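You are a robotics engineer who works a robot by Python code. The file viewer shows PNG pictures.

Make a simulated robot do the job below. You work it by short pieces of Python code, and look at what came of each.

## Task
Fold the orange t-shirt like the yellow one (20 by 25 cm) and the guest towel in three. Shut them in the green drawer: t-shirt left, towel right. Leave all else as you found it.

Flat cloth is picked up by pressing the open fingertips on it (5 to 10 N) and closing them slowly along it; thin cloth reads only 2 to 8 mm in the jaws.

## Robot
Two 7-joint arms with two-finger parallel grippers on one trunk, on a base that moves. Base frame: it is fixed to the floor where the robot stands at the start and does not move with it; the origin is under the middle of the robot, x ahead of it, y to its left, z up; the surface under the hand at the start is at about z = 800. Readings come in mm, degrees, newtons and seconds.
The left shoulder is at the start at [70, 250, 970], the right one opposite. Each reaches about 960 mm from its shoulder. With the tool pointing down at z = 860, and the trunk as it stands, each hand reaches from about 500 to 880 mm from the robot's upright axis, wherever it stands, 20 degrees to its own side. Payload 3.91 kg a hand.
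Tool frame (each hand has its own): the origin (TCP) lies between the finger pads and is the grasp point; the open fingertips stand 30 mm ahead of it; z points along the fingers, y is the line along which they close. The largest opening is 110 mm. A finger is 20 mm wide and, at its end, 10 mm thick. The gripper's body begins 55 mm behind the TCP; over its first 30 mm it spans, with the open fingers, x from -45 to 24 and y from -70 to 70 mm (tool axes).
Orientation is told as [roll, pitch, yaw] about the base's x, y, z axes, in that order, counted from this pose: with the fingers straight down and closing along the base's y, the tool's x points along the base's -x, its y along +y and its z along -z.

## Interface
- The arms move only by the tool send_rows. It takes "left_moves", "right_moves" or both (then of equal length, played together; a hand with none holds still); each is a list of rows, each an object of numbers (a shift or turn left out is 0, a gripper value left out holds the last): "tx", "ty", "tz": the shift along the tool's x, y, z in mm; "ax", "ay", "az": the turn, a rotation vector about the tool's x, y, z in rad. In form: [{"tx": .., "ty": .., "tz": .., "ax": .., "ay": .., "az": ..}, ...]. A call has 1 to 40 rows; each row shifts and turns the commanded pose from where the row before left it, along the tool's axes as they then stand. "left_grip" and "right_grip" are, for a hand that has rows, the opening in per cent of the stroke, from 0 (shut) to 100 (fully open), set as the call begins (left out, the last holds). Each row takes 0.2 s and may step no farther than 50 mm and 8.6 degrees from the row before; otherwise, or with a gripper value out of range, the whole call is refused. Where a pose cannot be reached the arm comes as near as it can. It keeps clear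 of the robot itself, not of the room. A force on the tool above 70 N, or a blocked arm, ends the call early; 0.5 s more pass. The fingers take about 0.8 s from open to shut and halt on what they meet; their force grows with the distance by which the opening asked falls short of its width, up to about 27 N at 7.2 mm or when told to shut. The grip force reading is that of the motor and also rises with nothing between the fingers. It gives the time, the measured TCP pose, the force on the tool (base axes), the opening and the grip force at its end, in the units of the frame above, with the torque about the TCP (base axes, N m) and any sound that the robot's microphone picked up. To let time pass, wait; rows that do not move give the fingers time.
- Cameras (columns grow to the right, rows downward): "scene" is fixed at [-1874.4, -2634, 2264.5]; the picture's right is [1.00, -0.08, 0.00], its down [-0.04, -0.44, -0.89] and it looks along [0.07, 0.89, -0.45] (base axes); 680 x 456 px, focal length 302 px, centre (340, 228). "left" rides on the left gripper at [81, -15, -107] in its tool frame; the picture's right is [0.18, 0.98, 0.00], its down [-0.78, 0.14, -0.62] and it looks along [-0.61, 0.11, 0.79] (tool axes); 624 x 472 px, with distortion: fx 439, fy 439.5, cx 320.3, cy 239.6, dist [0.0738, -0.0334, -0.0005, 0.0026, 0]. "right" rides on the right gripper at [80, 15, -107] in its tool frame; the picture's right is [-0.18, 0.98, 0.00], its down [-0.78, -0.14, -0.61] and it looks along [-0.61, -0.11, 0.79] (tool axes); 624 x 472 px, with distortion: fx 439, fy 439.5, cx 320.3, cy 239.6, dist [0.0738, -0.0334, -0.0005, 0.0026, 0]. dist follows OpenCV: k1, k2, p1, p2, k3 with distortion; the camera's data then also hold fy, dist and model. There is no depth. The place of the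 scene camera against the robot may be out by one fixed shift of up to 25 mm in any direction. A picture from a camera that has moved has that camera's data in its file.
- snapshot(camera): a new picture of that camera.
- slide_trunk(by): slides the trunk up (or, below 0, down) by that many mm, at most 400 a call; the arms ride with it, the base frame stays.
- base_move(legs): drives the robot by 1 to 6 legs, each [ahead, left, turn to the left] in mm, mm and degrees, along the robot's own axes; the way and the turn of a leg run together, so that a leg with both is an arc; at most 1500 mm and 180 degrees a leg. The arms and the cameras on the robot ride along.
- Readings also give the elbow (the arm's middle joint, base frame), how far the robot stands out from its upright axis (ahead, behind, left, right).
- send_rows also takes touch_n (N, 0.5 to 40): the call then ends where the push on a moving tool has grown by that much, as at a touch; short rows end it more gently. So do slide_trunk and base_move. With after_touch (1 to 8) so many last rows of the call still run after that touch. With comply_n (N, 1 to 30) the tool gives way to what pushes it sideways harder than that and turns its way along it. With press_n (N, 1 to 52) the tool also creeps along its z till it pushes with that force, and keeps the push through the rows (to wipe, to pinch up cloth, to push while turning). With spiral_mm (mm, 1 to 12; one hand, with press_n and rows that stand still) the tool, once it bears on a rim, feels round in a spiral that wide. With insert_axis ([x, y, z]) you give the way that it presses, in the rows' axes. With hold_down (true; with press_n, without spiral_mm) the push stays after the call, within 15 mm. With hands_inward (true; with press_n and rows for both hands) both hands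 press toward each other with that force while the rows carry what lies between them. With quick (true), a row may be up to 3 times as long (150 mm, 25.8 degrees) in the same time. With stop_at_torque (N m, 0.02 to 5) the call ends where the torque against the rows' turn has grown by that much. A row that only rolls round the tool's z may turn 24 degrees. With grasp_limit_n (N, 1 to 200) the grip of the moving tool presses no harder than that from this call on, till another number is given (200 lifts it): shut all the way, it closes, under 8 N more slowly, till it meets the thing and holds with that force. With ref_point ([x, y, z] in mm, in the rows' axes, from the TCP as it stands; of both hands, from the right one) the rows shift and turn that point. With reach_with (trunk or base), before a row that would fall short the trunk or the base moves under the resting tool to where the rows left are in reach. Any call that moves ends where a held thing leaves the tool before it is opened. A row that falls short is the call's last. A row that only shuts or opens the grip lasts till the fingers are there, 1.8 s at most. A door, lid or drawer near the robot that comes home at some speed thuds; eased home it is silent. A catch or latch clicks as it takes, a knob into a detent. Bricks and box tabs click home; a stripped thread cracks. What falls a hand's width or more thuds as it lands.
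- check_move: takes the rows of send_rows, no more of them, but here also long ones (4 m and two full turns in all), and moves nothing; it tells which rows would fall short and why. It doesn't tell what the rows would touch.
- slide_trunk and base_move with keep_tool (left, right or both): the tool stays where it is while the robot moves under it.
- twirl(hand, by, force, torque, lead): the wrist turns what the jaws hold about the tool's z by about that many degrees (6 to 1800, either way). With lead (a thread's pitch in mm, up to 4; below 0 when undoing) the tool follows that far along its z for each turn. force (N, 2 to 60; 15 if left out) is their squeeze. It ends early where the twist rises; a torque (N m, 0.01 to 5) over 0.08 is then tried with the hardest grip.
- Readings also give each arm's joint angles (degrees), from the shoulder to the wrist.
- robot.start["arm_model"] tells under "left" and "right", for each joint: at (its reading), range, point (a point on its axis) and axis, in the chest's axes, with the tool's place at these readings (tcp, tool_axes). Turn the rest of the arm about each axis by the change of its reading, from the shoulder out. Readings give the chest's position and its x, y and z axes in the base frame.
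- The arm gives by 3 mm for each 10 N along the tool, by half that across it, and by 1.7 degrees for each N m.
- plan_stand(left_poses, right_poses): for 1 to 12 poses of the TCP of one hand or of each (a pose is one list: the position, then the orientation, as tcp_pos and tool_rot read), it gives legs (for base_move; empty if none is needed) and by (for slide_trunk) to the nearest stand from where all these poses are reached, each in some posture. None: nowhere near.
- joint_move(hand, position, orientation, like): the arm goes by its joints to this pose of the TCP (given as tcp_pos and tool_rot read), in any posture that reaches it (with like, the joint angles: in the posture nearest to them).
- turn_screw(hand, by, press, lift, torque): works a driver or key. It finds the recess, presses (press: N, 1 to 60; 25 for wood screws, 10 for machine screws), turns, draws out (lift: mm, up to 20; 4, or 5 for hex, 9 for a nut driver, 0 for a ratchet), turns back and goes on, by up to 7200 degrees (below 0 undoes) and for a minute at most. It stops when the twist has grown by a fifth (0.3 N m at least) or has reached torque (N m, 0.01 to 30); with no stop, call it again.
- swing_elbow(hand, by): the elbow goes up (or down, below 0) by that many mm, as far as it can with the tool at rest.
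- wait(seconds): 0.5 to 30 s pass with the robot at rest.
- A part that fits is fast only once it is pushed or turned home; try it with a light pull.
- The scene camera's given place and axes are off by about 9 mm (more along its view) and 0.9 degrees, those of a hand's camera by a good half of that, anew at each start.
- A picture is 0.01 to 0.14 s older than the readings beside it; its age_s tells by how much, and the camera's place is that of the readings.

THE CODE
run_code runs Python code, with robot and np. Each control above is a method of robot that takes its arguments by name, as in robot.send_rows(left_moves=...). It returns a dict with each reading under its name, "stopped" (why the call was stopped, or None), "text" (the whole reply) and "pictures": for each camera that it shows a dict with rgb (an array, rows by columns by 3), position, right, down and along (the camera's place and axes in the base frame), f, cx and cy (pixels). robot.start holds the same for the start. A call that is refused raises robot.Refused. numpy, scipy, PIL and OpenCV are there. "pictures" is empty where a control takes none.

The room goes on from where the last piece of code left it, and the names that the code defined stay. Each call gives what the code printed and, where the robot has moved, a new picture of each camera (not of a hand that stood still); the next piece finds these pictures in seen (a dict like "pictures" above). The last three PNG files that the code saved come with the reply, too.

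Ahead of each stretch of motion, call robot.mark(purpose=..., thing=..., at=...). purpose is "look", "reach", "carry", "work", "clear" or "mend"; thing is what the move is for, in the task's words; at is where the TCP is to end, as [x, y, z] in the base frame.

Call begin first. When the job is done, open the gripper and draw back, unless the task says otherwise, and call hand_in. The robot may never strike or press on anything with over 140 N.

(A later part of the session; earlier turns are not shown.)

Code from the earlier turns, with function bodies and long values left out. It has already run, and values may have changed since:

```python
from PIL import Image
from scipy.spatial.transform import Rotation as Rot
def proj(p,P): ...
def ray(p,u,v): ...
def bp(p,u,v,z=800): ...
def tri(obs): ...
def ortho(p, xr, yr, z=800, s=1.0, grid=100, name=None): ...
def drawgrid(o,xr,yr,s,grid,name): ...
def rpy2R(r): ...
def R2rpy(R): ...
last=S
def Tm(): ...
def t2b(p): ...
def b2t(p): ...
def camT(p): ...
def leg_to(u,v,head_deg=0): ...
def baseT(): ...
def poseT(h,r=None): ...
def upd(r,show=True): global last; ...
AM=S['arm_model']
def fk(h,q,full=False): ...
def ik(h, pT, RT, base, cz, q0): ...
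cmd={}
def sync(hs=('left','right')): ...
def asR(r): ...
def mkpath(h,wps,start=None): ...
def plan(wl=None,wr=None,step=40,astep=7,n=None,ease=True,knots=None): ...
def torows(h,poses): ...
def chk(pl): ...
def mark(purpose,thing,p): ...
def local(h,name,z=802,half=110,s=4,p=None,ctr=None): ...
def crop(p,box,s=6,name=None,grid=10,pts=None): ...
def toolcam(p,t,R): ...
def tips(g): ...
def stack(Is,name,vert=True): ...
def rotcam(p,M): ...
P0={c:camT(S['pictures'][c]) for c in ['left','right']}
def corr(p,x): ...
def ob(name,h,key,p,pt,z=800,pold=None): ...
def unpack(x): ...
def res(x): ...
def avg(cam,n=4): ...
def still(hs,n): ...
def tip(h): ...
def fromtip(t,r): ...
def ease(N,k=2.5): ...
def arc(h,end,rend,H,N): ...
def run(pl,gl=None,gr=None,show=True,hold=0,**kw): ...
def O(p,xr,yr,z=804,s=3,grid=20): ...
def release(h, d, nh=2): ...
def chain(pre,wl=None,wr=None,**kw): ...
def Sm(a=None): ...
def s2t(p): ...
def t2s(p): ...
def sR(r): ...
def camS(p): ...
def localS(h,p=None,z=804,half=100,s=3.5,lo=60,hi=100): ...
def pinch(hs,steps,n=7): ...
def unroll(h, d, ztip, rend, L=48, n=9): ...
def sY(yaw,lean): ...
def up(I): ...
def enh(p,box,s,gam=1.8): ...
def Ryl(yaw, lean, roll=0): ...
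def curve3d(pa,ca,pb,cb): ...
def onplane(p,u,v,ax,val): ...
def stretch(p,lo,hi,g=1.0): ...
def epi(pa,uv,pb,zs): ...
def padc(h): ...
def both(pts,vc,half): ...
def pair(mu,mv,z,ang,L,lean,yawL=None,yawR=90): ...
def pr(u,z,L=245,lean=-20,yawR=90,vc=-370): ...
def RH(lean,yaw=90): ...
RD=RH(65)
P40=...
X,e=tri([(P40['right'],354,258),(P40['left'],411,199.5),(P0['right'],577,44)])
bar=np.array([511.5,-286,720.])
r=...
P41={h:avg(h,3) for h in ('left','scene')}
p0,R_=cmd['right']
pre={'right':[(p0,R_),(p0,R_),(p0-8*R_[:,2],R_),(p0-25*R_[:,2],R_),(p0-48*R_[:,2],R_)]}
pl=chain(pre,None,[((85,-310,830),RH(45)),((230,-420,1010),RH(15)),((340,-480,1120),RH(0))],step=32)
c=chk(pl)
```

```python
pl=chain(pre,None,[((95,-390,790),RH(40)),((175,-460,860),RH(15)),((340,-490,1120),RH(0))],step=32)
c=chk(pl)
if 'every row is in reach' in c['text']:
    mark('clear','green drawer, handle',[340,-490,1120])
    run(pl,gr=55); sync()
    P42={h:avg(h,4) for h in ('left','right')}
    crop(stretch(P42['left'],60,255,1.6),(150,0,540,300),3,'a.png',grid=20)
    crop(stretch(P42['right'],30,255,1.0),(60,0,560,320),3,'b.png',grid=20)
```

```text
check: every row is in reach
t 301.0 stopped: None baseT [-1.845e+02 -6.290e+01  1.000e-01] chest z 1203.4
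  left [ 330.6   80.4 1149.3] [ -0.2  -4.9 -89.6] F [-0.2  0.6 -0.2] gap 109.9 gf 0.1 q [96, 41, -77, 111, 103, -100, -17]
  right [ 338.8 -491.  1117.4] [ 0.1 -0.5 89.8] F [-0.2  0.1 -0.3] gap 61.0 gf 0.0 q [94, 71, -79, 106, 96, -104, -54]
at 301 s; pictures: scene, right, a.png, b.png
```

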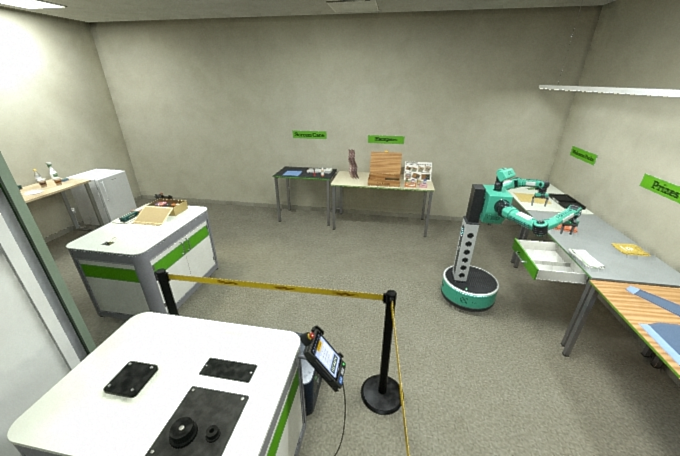

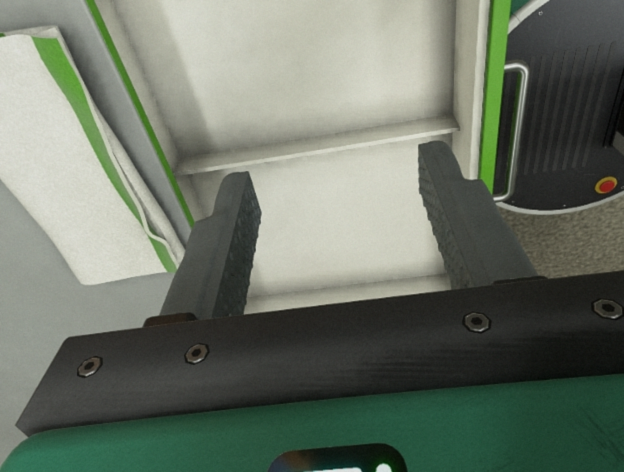

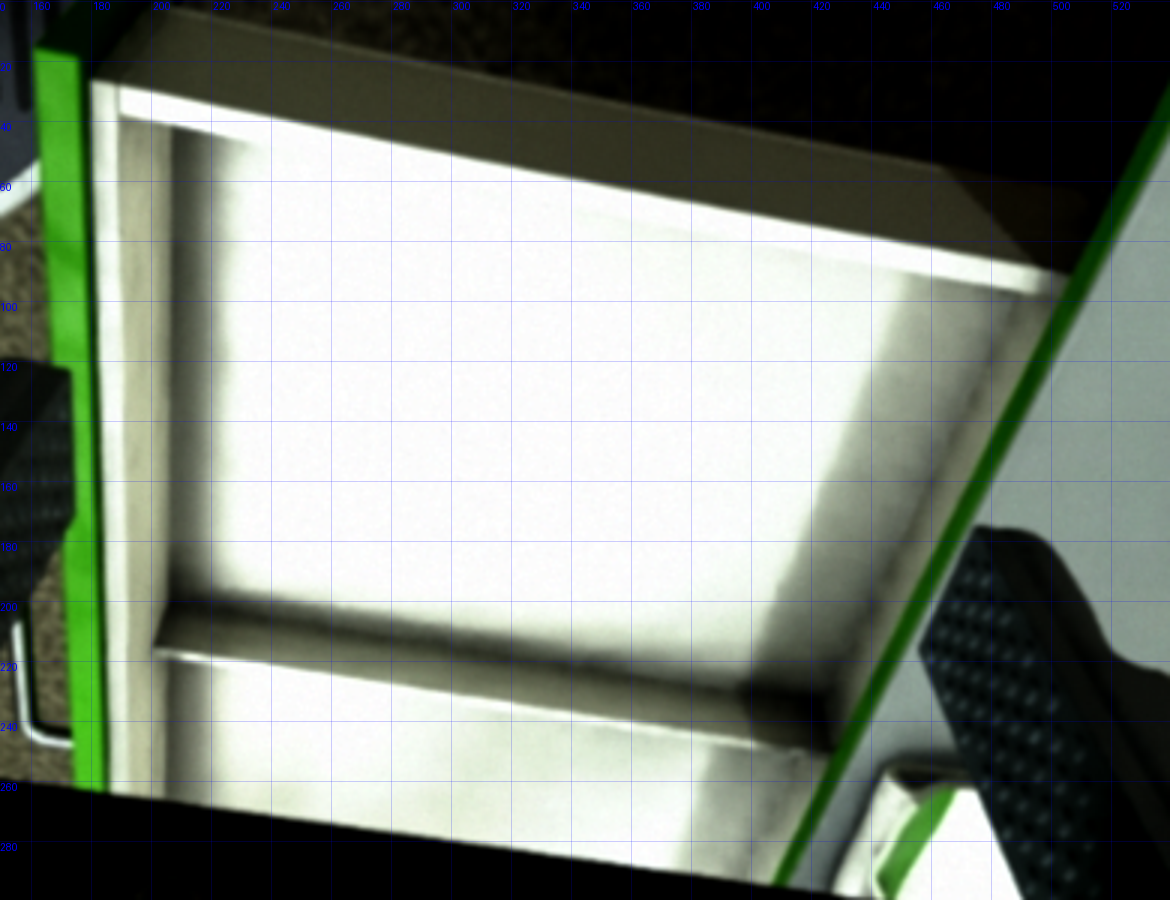

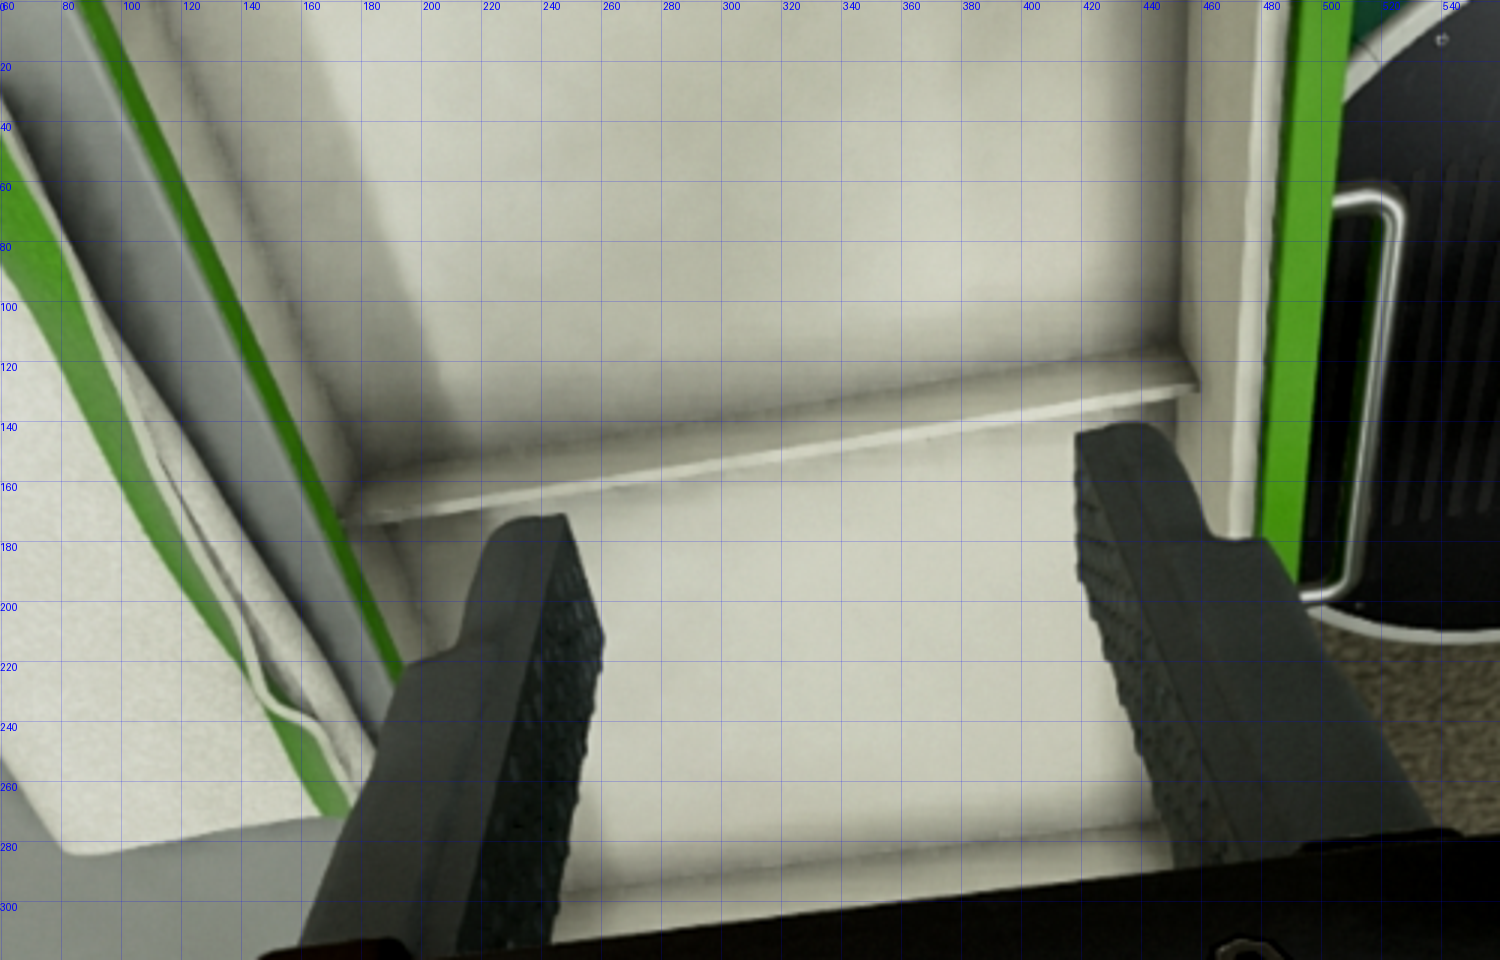

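```python
l,r_=P42['left'],P42['right']
print('divider top front',tri([(l,201,217),(r_,459,128.5)]))
print('divider foot front',tri([(l,206,200),(r_,453,113)]))
print('divider top back',tri([(l,428,251),(r_,173,175)]))
print('divider foot back',tri([(l,427,228),(r_,180,158)]))
for z in (672,680,688):
    print(z,'front foot',bp(l,206,100,z).round(),bp(r_,454,40,z).round(),'back foot',bp(l,470,135,z).round(),bp(r_,140,60,z).round(),'left foot',bp(r_,350,286,z).round(),'div',bp(l,320,214,z).round(),bp(r_,320,137,z).round())
for z in (750,760,770):
    print(z,'left wall top in/out',bp(l,340,69,z).round(),bp(l,340,59,z).round(),'front top in',bp(l,190,100,z).round(),bp(r_,476,60,z).round(),'green',bp(l,167,50,z).round(),bp(r_,495,60,z).round())
```

```text
divider top front (array([ 197.85502091, -312.04088481,  719.08139239]), [array([ 0.9, -0. ]), array([ 1.2, -0.1])])
divider foot front (array([ 195.4004038 , -312.49265435,  674.86476721]), [array([ 0.4, -0. ]), array([ 0.6, -0.1])])
divider top back (array([ 573.17934357, -310.84339846,  714.50285132]), [array([-1.2, -0.5]), array([-1.5,  0.5])])
divider foot back (array([ 578.63919037, -306.82016678,  658.84948346]), [array([-1.1, -0.5]), array([-1.3,  0.4])])
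672 front foot [ 193. -136.  672.] [ 196. -401.  672.] back foot [ 573. -115.  672.] [ 568. -445.  672.] left foot [370. -19. 672.] div [ 387. -305.  672.] [ 372. -310.  672.]
680 front foot [ 195. -132.  680.] [ 198. -404.  680.] back foot [ 569. -111.  680.] [ 565. -447.  680.] left foot [369. -27. 680.] div [ 386. -298.  680.] [ 372. -314.  680.]
688 front foot [ 196. -128.  688.] [ 200. -406.  688.] back foot [ 566. -107.  688.] [ 561. -449.  688.] left foot [368. -35. 688.] div [ 385. -292.  688.] [ 371. -318.  688.]
750 left wall top in/out [360. -27. 750.] [358. -16. 750.] front top in [ 190. -100.  750.] [ 193. -402.  750.] green [166. -46. 750.] [ 173. -398.  750.]
760 left wall top in/out [359. -23. 760.] [357. -13. 760.] front top in [193. -94. 760.] [ 195. -406.  760.] green [169. -41. 760.] [ 177. -402.  760.]
770 left wall top in/out [359. -19. 770.] [356.  -9. 770.] front top in [195. -89. 770.] [ 198. -409.  770.] green [172. -37. 770.] [ 180. -406.  770.]
at 301 s; pictures: none, as the robot has not moved
```

```python
r=robot.snapshot(camera='scene')
from PIL import Image
Image.fromarray(r['pictures']['scene']['rgb']).resize((1360,912),Image.LANCZOS).save('sc.png')
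for h in ['left','right']:
    r=robot.snapshot(camera=h)
    Image.fromarray(r['pictures'][h]['rgb']).save(h+'.png')
print(r['text'])
```

```text
taken
at 301 s; pictures: sc.png, left.png, right.png
```

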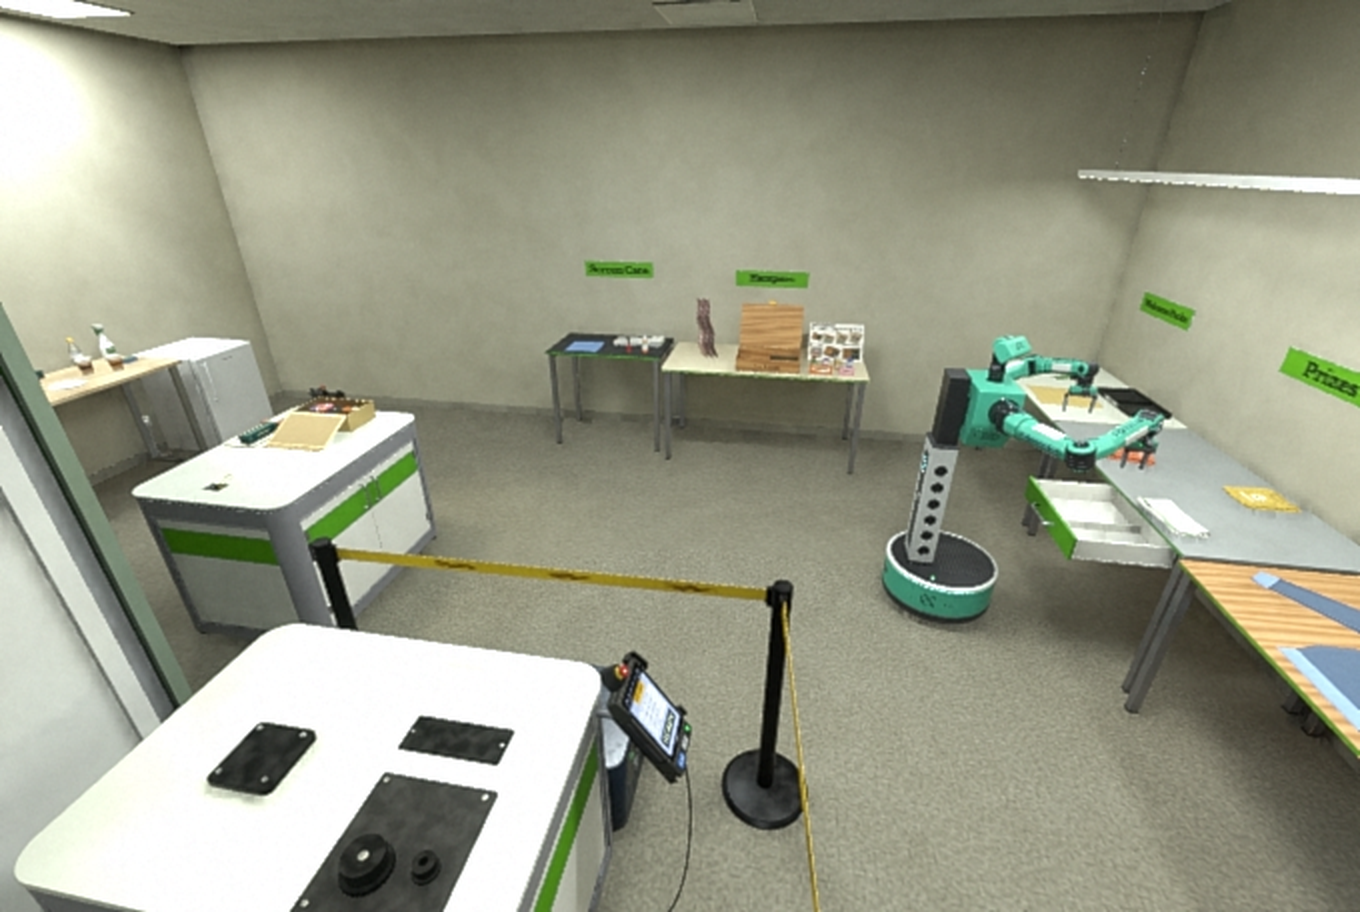

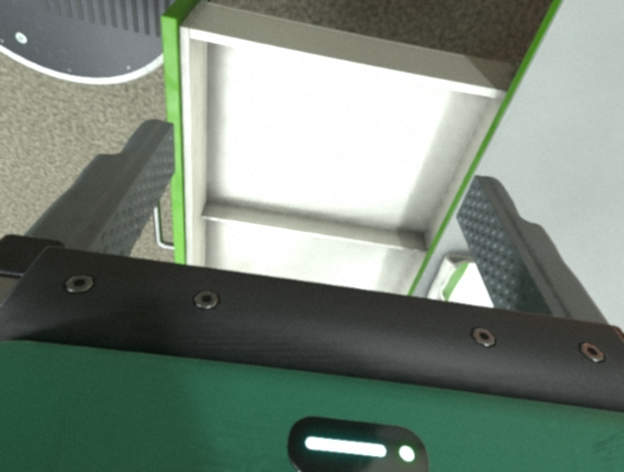

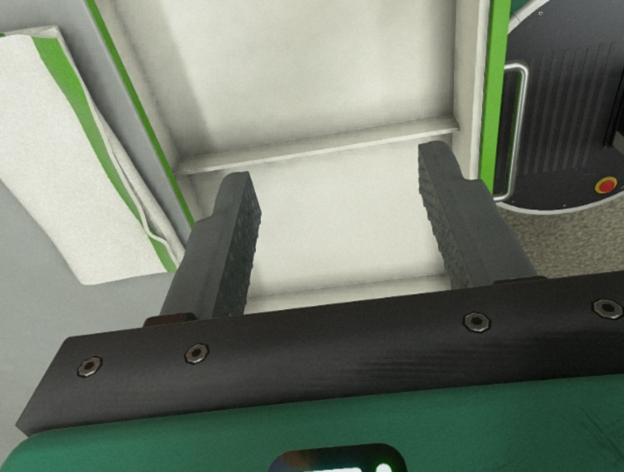

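```python
pr=avg('right',6); pl_=avg('left',6)
stack([O(pr,(130,800),(-680,20),z=674,s=1.4,grid=50)],'a.png')
stack([O(pr,(500,800),(-600,-150),z=812,s=2.5,grid=20)],'b.png')
crop(stretch(pr,100,255),(150,100,560,330),s=3,name='c.png',grid=20)
print(baseT(),last['chest position'])
for k in last:
    if k not in('pictures','text'): print(k,last[k])
```

```text
[-1.845e+02 -6.290e+01  1.000e-01] [-191.3, -15.8, 1203.4]
stopped None
time 301.0
left_tcp_pos [340.0, -12.1, 1149.3]
left_tool_rot [-0.2, -4.9, -105.3]
left_contact_force [0.0, 0.6, -0.2]
left_moment [-0.09, 0.02, 0.0]
left_finger_gap 109.9
left_grasp_force 0.1
left_joint angles [96.5, 41.1, -76.6, 111.2, 102.7, -99.8, -17.1]
left_elbow [307.9, 362.0, 1243.9]
right_tcp_pos [193.3, -564.4, 1117.4]
right_tool_rot [0.1, -0.5, 74.1]
right_contact_force [-0.2, 0.2, -0.3]
right_moment [-0.03, -0.03, 0.0]
right_finger_gap 61.0
right_grasp_force 0.0
right_joint angles [94.3, 70.9, -79.1, 106.4, 96.1, -103.6, -53.5]
right_elbow [-153.9, -670.8, 1219.1]
right joints allow a turn about the tool's z of [220.0, -110.0]
trunk travel left (down, up) [-638.0, 302.0]
robot x, y, heading [-194.6, -10.6, -15.6]
stands out [590.0, 290.0, 570.0, 700.0]
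chest position [-191.3, -15.8, 1203.4]
chest axes [[0.9622, -0.2722, -0.0036], [0.2722, 0.9622, 0.0008], [0.0032, -0.0018, 1.0]]
at 301 s; pictures: a.png, b.png, c.png
```

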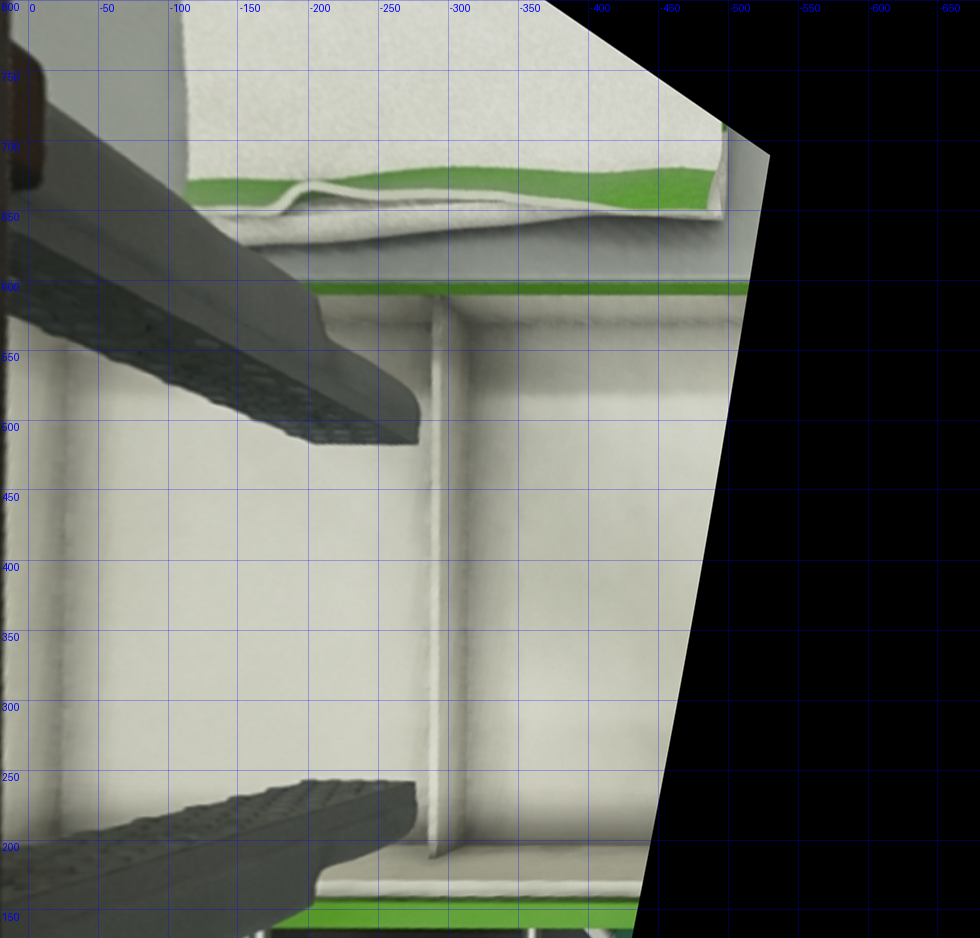

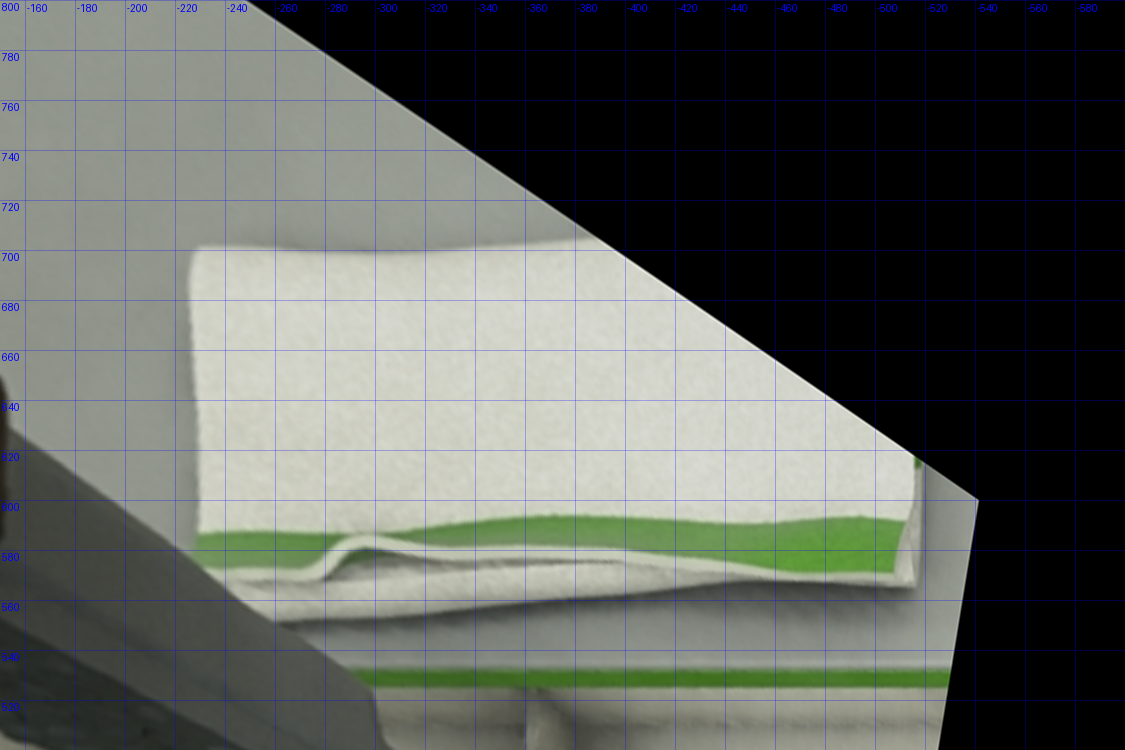

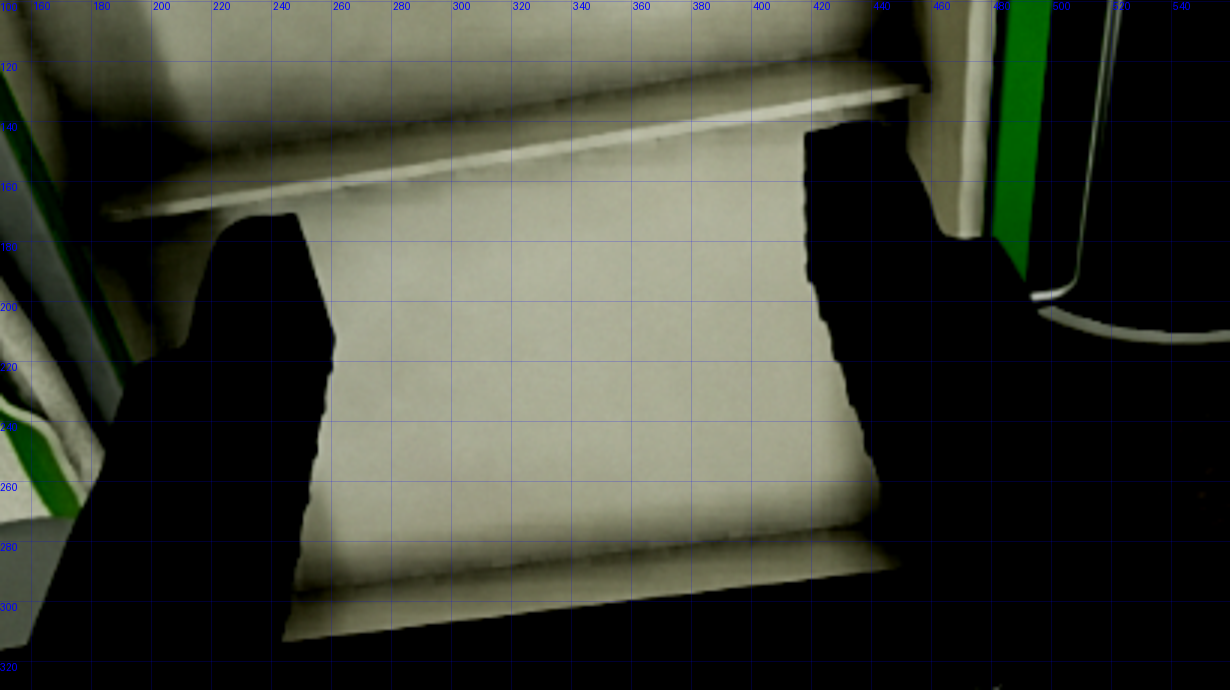

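```python
SA=-15.5
print(s2t([518,505,800]),s2t([600,583,800]),s2t([600,427,800]))
for y in (-90,90):
    for l in (0,30,-30):
        print(y,l,Ryl(y,l).round(2).tolist())
print(RH(65).round(2), RH(65,-90).round(2))
print([AM[h]['range'] for h in ['left','right']])
ps=avg('scene',6)
crop(ps,(430,160,620,330),s=6,name='a.png',grid=10)
for z in (300,720,1000):
    print(z,[ (du,proj(ps,[-184.5+du,-63,z]).round(1).tolist()) for du in (-200,-100,0,100)])
```

```text
[634.11595468 348.20390006 800.        ] [733.97824518 401.45352857 800.        ] [692.28905851 251.12717787 800.        ]
-90 0 [[-0.0, 1.0, 0.0], [1.0, 0.0, 0.0], [0.0, 0.0, -1.0]]
-90 30 [[-0.0, 1.0, 0.0], [0.87, 0.0, -0.5], [-0.5, 0.0, -0.87]]
-90 -30 [[-0.0, 1.0, -0.0], [0.87, 0.0, 0.5], [0.5, 0.0, -0.87]]
90 0 [[-0.0, -1.0, 0.0], [-1.0, 0.0, 0.0], [0.0, 0.0, -1.0]]
90 30 [[-0.0, -1.0, 0.0], [-0.87, 0.0, 0.5], [-0.5, 0.0, -0.87]]
90 -30 [[-0.0, -1.0, -0.0], [-0.87, 0.0, -0.5], [0.5, 0.0, -0.87]]
[[-0.   -0.42  0.91]
 [-1.    0.    0.  ]
 [-0.   -0.91 -0.42]] [[-0.    0.42  0.91]
 [ 1.    0.    0.  ]
 [-0.    0.91 -0.42]]
[[[-66.0, 170.0], [-23.0, 147.0], [-147.0, 147.0], [2.0, 144.0], [-164.0, 164.0], [-115.0, 115.0], [-172.0, 172.0]], [[-66.0, 170.0], [-23.0, 147.0], [-147.0, 147.0], [2.0, 144.0], [-164.0, 164.0], [-115.0, 115.0], [-172.0, 172.0]]]
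300 [(-200, [452.9, 273.8]), (-100, [462.3, 274.8]), (0, [471.8, 275.8]), (100, [481.4, 276.9])]
720 [(-200, [459.5, 241.0]), (-100, [469.5, 241.8]), (0, [479.6, 242.7]), (100, [489.8, 243.6])]
1000 [(-200, [464.4, 216.8]), (-100, [474.8, 217.6]), (0, [485.4, 218.4]), (100, [496.0, 219.2])]
at 301 s; pictures: a.png
```

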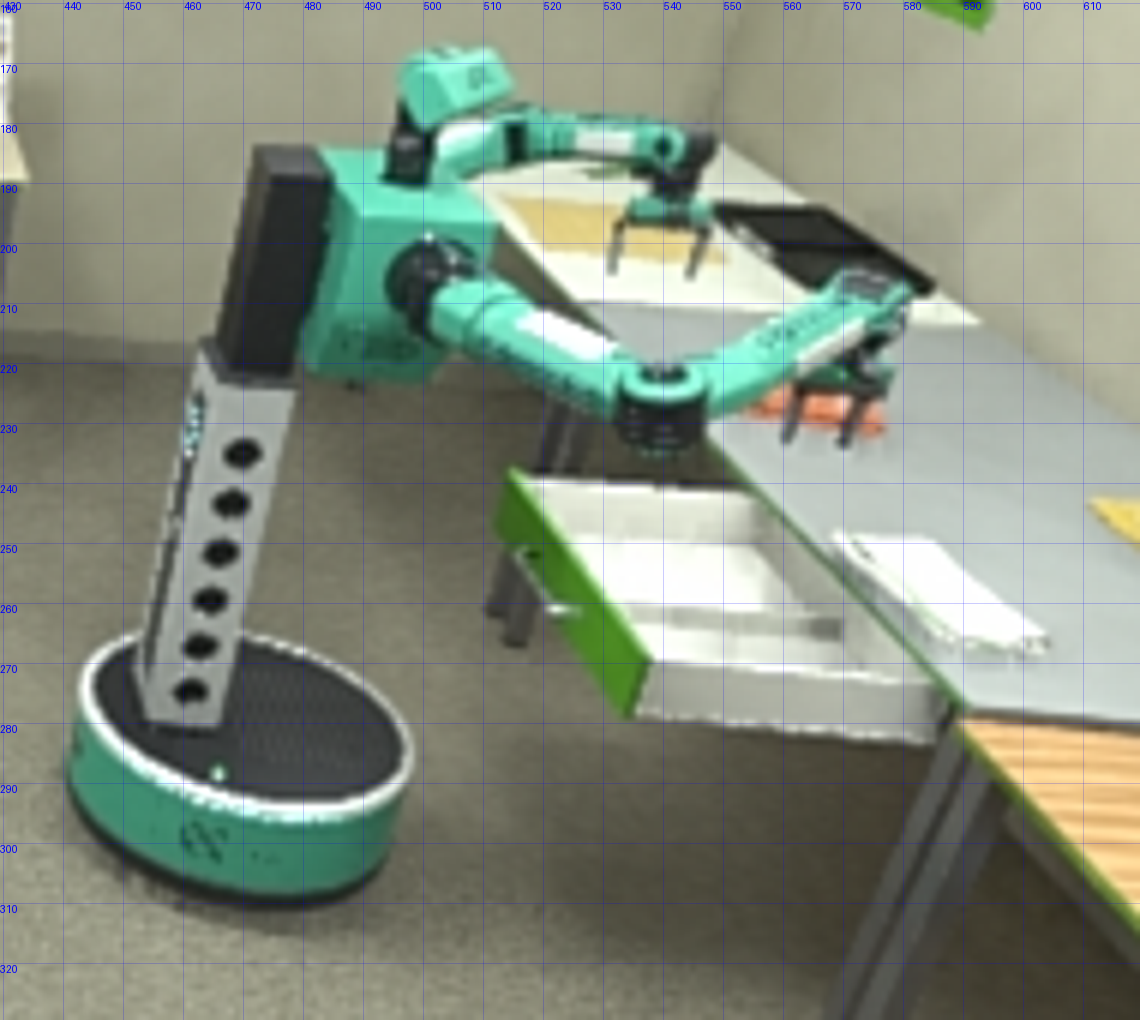

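```python
Y={'left':-90,'right':90}; SG={'left':1,'right':-1}
def test(seq,base,cz,q=None):
    q=q or {h:np.array(last[h+'_joint angles']) for h in Y}
    for name,poses in seq:
        for h,(p,R) in poses.items():
            q[h],e,m,el=ik(h,p,R,base,cz,q[h]); print(name,h,'err %.1f margin %.0f'%(e,m),q[h].round().astype(int).tolist(),'elbow',el.round())
    return q
for base,cz in [((40,300,0),1203),((40,300,0),1100)]:
    print(base,cz)
    seq=[('press',{h:(s2t([600,505+78*SG[h],840]),RH(0,Y[h]+SA)) for h in Y}),
     ('slid',{h:([579,300+78*SG[h],840],RH(0,Y[h])) for h in Y}),
     ('mid',{h:([500,300+78*SG[h],900],RH(45,Y[h])) for h in Y}),
     ('pre',{h:([455,300+78*SG[h],812],RH(80,Y[h])) for h in Y}),
     ('clamp',{h:([510,300+78*SG[h],812],RH(80,Y[h])) for h in Y}),
     ('lift',{h:([540,300+78*SG[h],1080],RH(10,Y[h])) for h in Y})]
    q=test(seq,base,cz)
    seq=[('over',{h:([480,-165+78*SG[h],1000],RH(10,Y[h])) for h in Y}),('laid',{h:([290,-165+78*SG[h],725],RH(20,Y[h])) for h in Y})]
    test(seq,(-70,-200,0),cz,q)
```

```text
(40, 300, 0) 1203
press left err 0.0 margin 38 [77, 19, -94, 67, 81, -77, -56] elbow [ 481.  662. 1113.]
press right err 0.0 margin 34 [73, 17, -89, 74, 75, -81, -17] elbow [ 478.  -47. 1090.]
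slid left err 0.0 margin 35 [73, 28, -95, 99, 73, -80, -16] elbow [ 455.  721. 1098.]
slid right err 0.0 margin 33 [71, 28, -93, 100, 72, -82, -17] elbow [ 450. -121. 1090.]
mid left err 0.0 margin 12 [72, 30, -105, 132, 19, -96, 16] elbow [ 443.  736. 1086.]
mid right err 0.0 margin 12 [69, 31, -103, 132, 18, -96, 14] elbow [ 436. -139. 1078.]
pre left err 0.0 margin 16 [38, 30, -106, 119, -49, -99, 11] elbow [324. 736. 921.]
pre right err 0.0 margin 16 [38, 31, -106, 119, -49, -99, 11] elbow [ 322. -136.  923.]
clamp left err 0.0 margin 22 [42, 30, -103, 114, -44, -93, 13] elbow [342. 736. 936.]
clamp right err 0.0 margin 22 [42, 31, -103, 115, -44, -93, 13] elbow [ 340. -136.  938.]
lift left err 0.0 margin 17 [90, 31, -80, 117, 85, -98, -5] elbow [ 460.  741. 1206.]
lift right err 0.0 margin 17 [89, 32, -79, 117, 84, -98, -6] elbow [ 458. -141. 1206.]
over left err 0.0 margin 24 [83, 35, -85, 111, 76, -91, -15] elbow [ 334.  266. 1167.]
over right err 0.0 margin 23 [84, 26, -85, 107, 75, -92, -10] elbow [ 364. -604. 1166.]
laid left err 0.0 margin 20 [51, 36, -106, 124, 21, -82, 11] elbow [255. 272. 990.]
laid right err 0.0 margin 25 [54, 25, -108, 119, 25, -85, 16] elbow [ 295. -598.  982.]
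(40, 300, 0) 1100
press left err 0.0 margin 29 [84, 21, -91, 72, 85, -86, -54] elbow [ 485.  677. 1059.]
press right err 0.0 margin 26 [81, 19, -87, 79, 82, -89, -15] elbow [ 487.  -59. 1042.]
slid left err 0.0 margin 28 [82, 29, -91, 104, 82, -87, -15] elbow [ 462.  730. 1050.]
slid right err 0.0 margin 26 [80, 30, -88, 104, 81, -89, -15] elbow [ 459. -129. 1040.]
mid left err 0.0 margin 6 [91, 29, -104, 138, 38, -97, 21] elbow [ 467.  728. 1099.]
mid right err 0.0 margin 6 [89, 30, -103, 138, 37, -97, 20] elbow [ 464. -130. 1094.]
pre left err 0.0 margin 11 [38, 31, -97, 133, -46, -102, -4] elbow [323. 743. 822.]
pre right err 0.0 margin 11 [38, 32, -97, 133, -46, -101, -4] elbow [ 323. -144.  826.]
clamp left err 0.0 margin 16 [41, 32, -91, 128, -40, -95, -3] elbow [337. 748. 837.]
clamp right err 0.0 margin 16 [41, 33, -92, 128, -40, -95, -2] elbow [ 337. -148.  842.]
lift left err 0.0 margin 15 [104, 30, -80, 112, 98, -100, -7] elbow [ 451.  736. 1189.]
lift right err 0.0 margin 15 [104, 31, -80, 112, 98, -100, -8] elbow [ 449. -136. 1189.]
over left err 0.0 margin 21 [97, 35, -85, 110, 89, -94, -15] elbow [ 334.  264. 1142.]
over right err 0.0 margin 21 [97, 26, -86, 105, 88, -94, -10] elbow [ 363. -603. 1149.]
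laid left err 0.0 margin 8 [65, 36, -107, 136, 34, -89, 16] elbow [298. 272. 953.]
laid right err 0.0 margin 14 [68, 23, -108, 130, 38, -91, 22] elbow [ 342. -590.  955.]
at 301 s; pictures: none, as the robot has not moved
```

```python
mark('reach','orange t-shirt',[515,443,1149])
r=upd(robot.base_move(legs=[leg_to(0,300,0)]),True); sync()
pL=avg('left',5)
stack([O(camS(pL),(440,820),(320,700),z=822,s=2.5)],'a.png')
```

```text
t 303.6 stopped: None baseT [  2.3 285.7  -0.8] chest z 1203.3
  left [ 518.7  429.5 1149.9] [ -0.1  -4.8 -90.1] F [0.1 0.5 0.1] gap 109.9 gf 0.1 q [96, 41, -77, 111, 103, -100, -17]
  right [ 522.3 -142.  1117.3] [-0.  -0.6 89.3] F [ 0.4  0.1 -0.3] gap 61.0 gf 0.2 q [94, 71, -79, 106, 96, -104, -54]
at 304 s; pictures: scene, right, left, a.png
```

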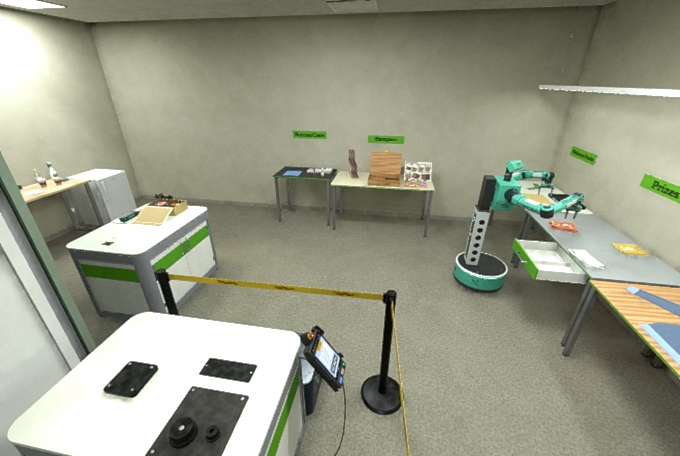

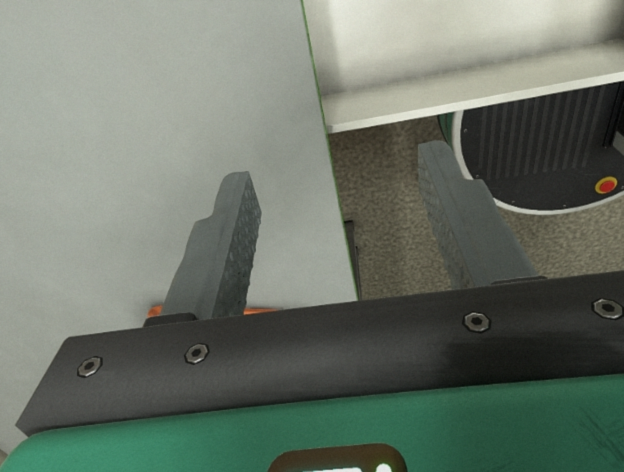

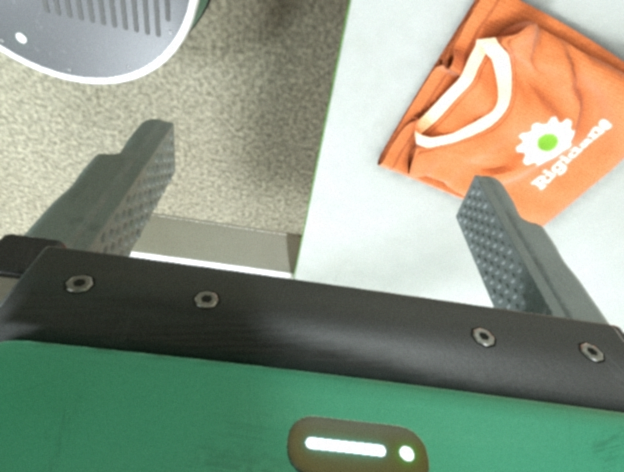

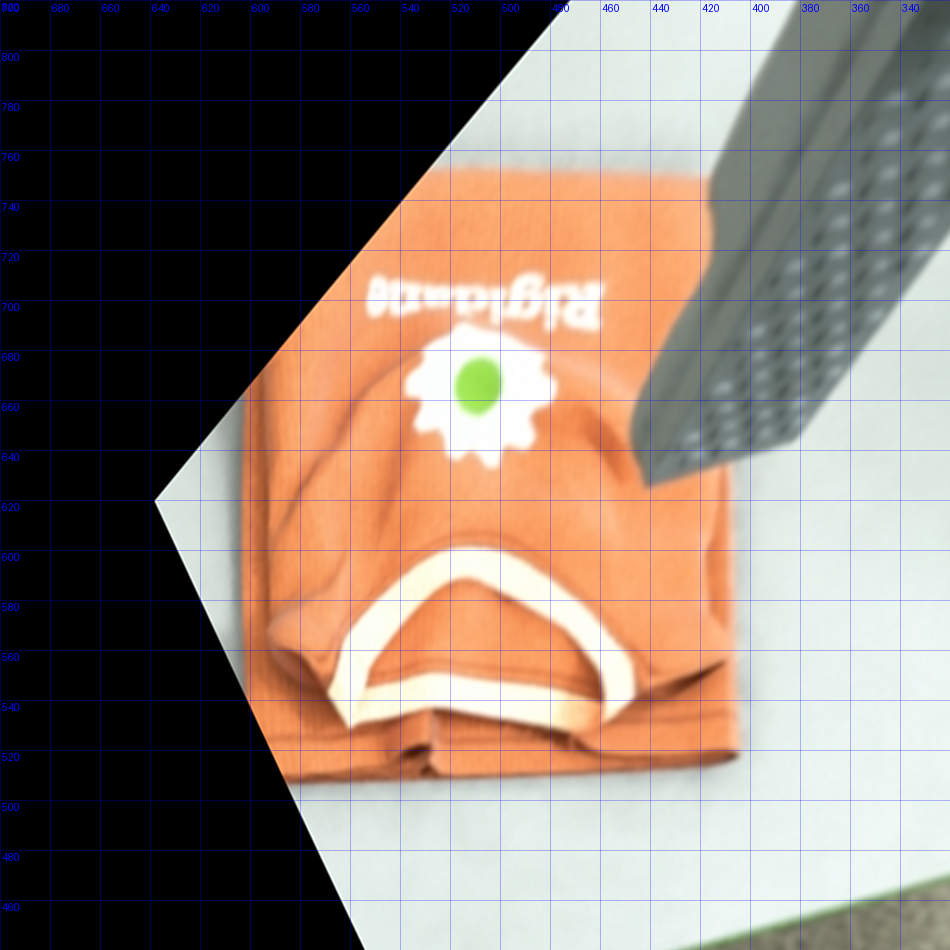

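```python
def RS(h,yaw=0,lean=0,toe=0):
    # hands side by side, closing along u turned by yaw; lean>0: tips point away; toe>0: tips point to the middle
    R=RH(0,Y[h])
    return Rot.from_euler('z',yaw,degrees=True).as_matrix()@Rot.from_euler('y',-lean,degrees=True).as_matrix()@Rot.from_euler('x',-SG[h]*toe,degrees=True).as_matrix()@R
print(RS('left',0,10,6)[:,2],RS('right',0,10,6)[:,2])
for base in [(150,330,-10),(170,300,-5)]:
    print(base)
    seq=[('pinch',{h:fromtip(s2t([710,505+68*SG[h],808]),RS(h,SA,0,6)) for h in Y}),
     ('lift',{h:fromtip(s2t([660,505+68*SG[h],1035]),RS(h,base[2],0,6)) for h in Y})]
    q=test(seq,base,1203)
seq=[('touch',{h:fromtip([235,-165+68*SG[h],855],RS(h,0,0,6)) for h in Y}),('laid',{h:fromtip([455,-165+68*SG[h],685],RS(h,0,3,6)) for h in Y})]
for b in [(-200,-200,0),(-170,-165,0)]:
    test(seq,b,1203,dict(q))
```

```text
[ 0.17269691 -0.10452846 -0.97941287] [ 0.17269691  0.10452846 -0.97941287]
(150, 330, -10)
pinch left err 0.0 margin 41 [74, 29, -91, 76, 83, -74, -49] elbow [ 631.  681. 1105.]
pinch right err 0.0 margin 34 [72, 11, -88, 69, 77, -77, -27] elbow [ 534.  -50. 1084.]
lift left err 0.0 margin 23 [91, 37, -84, 93, 94, -92, -33] elbow [ 626.  728. 1210.]
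lift right err 0.0 margin 21 [88, 16, -80, 85, 90, -94, -21] elbow [ 542.  -81. 1195.]
(170, 300, -5)
pinch left err 0.0 margin 40 [74, 27, -91, 77, 83, -75, -50] elbow [ 624.  676. 1103.]
pinch right err 0.0 margin 38 [71, 17, -88, 78, 75, -77, -19] elbow [ 572.  -84. 1079.]
lift left err 0.0 margin 24 [91, 34, -84, 95, 94, -91, -29] elbow [ 617.  725. 1211.]
lift right err 0.0 margin 21 [87, 20, -79, 92, 90, -94, -18] elbow [ 585. -105. 1189.]
touch left err 0.0 margin 22 [73, 39, -93, 122, 72, -80, -6] elbow [ 175.  290. 1109.]
touch right err 0.0 margin 26 [70, 29, -89, 118, 70, -84, -1] elbow [ 204. -626. 1081.]
laid left err 0.0 margin 45 [64, 22, -94, 69, 73, -63, -40] elbow [ 209.  181. 1039.]
laid right err 0.0 margin 37 [63, 14, -91, 64, 70, -65, -37] elbow [ 216. -525. 1024.]
touch left err 0.0 margin 19 [72, 34, -93, 125, 70, -82, 1] elbow [ 222.  296. 1096.]
touch right err 0.0 margin 19 [68, 35, -90, 125, 69, -84, 0] elbow [ 213. -626. 1080.]
laid left err 0.0 margin 44 [64, 21, -95, 74, 70, -64, -33] elbow [ 239.  208. 1034.]
laid right err 0.0 margin 44 [62, 21, -91, 74, 68, -65, -34] elbow [ 233. -538. 1025.]
at 304 s; pictures: none, as the robot has not moved
```

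```python
mark('reach','orange t-shirt',s2t([708,573,900]))
r=upd(robot.base_move(legs=[leg_to(160,325,-8)]),True); sync()
W={h:fromtip(s2t([708,505+68*SG[h],875]),RS(h,SA,0,6)) for h in Y}
pl=plan([W['left']],[W['right']])
c=chk(pl); print(len(pl['left']))
```

```text
t 305.8 stopped: None baseT [159.5 331.1  -7.3] chest z 1203.4
  left [ 690.3  407.9 1149.3] [ -0.1  -4.9 -97.1] F [0.1 0.8 0.1] gap 109.9 gf 0.0 q [96, 41, -77, 111, 103, -100, -17]
  right [ 624.9 -159.5 1117.5] [ 0.1 -0.5 82.4] F [-0.2  0.4 -0.1] gap 61.0 gf 0.0 q [94, 71, -79, 106, 96, -104, -54]
check: every row is in reach
15
at 306 s; pictures: scene, right, left
```

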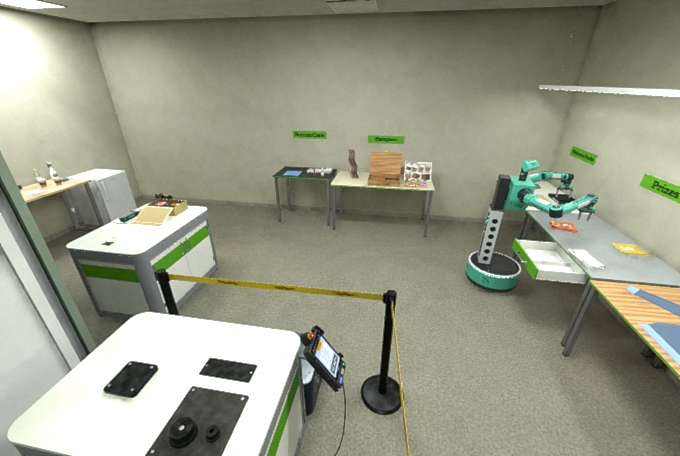

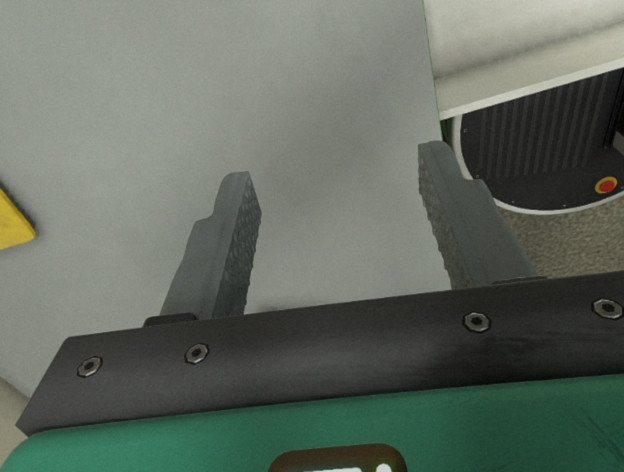

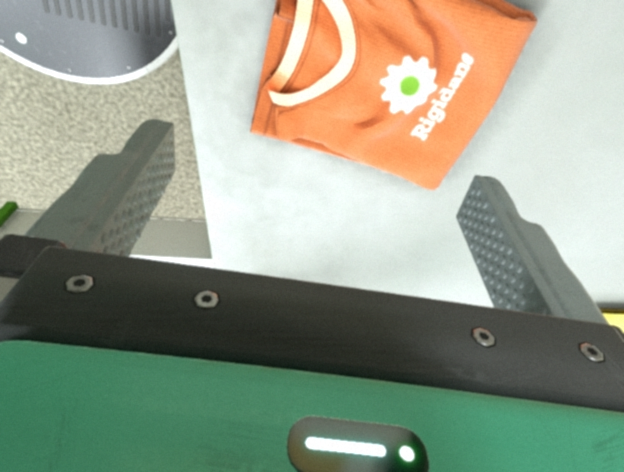

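```python
pL2=avg('left',5)
I0=O(camS(pL2),(480,790),(370,650),z=822,s=2.5)
run(pl,gl=49,gr=49)
pl3=avg('left',4);pr3=avg('right',4)
stack([localS('left',pl3,z=822,lo=120,hi=80,half=90,s=3),localS('right',pr3,z=822,lo=120,hi=80,half=90,s=3)],'b.png',vert=False)
I0.save('a.png')
```

```text
t 309.8 stopped: None baseT [159.4 331.2  -7.3] chest z 1203.0
  left [837.1 367.1 904.8] [-1.000e-01 -6.100e+00 -1.054e+02] F [0.2 0.3 0.3] gap 53.7 gf 0.1 q [78, 29, -86, 81, 84, -82, -46]
  right [798.7 229.  904.8] [-0.2 -5.7 74.7] F [ 0.6  0.2 -0.3] gap 54.0 gf 0.1 q [78, 18, -88, 80, 81, -81, -20]
at 310 s; pictures: scene, right, left, b.png, a.png
```

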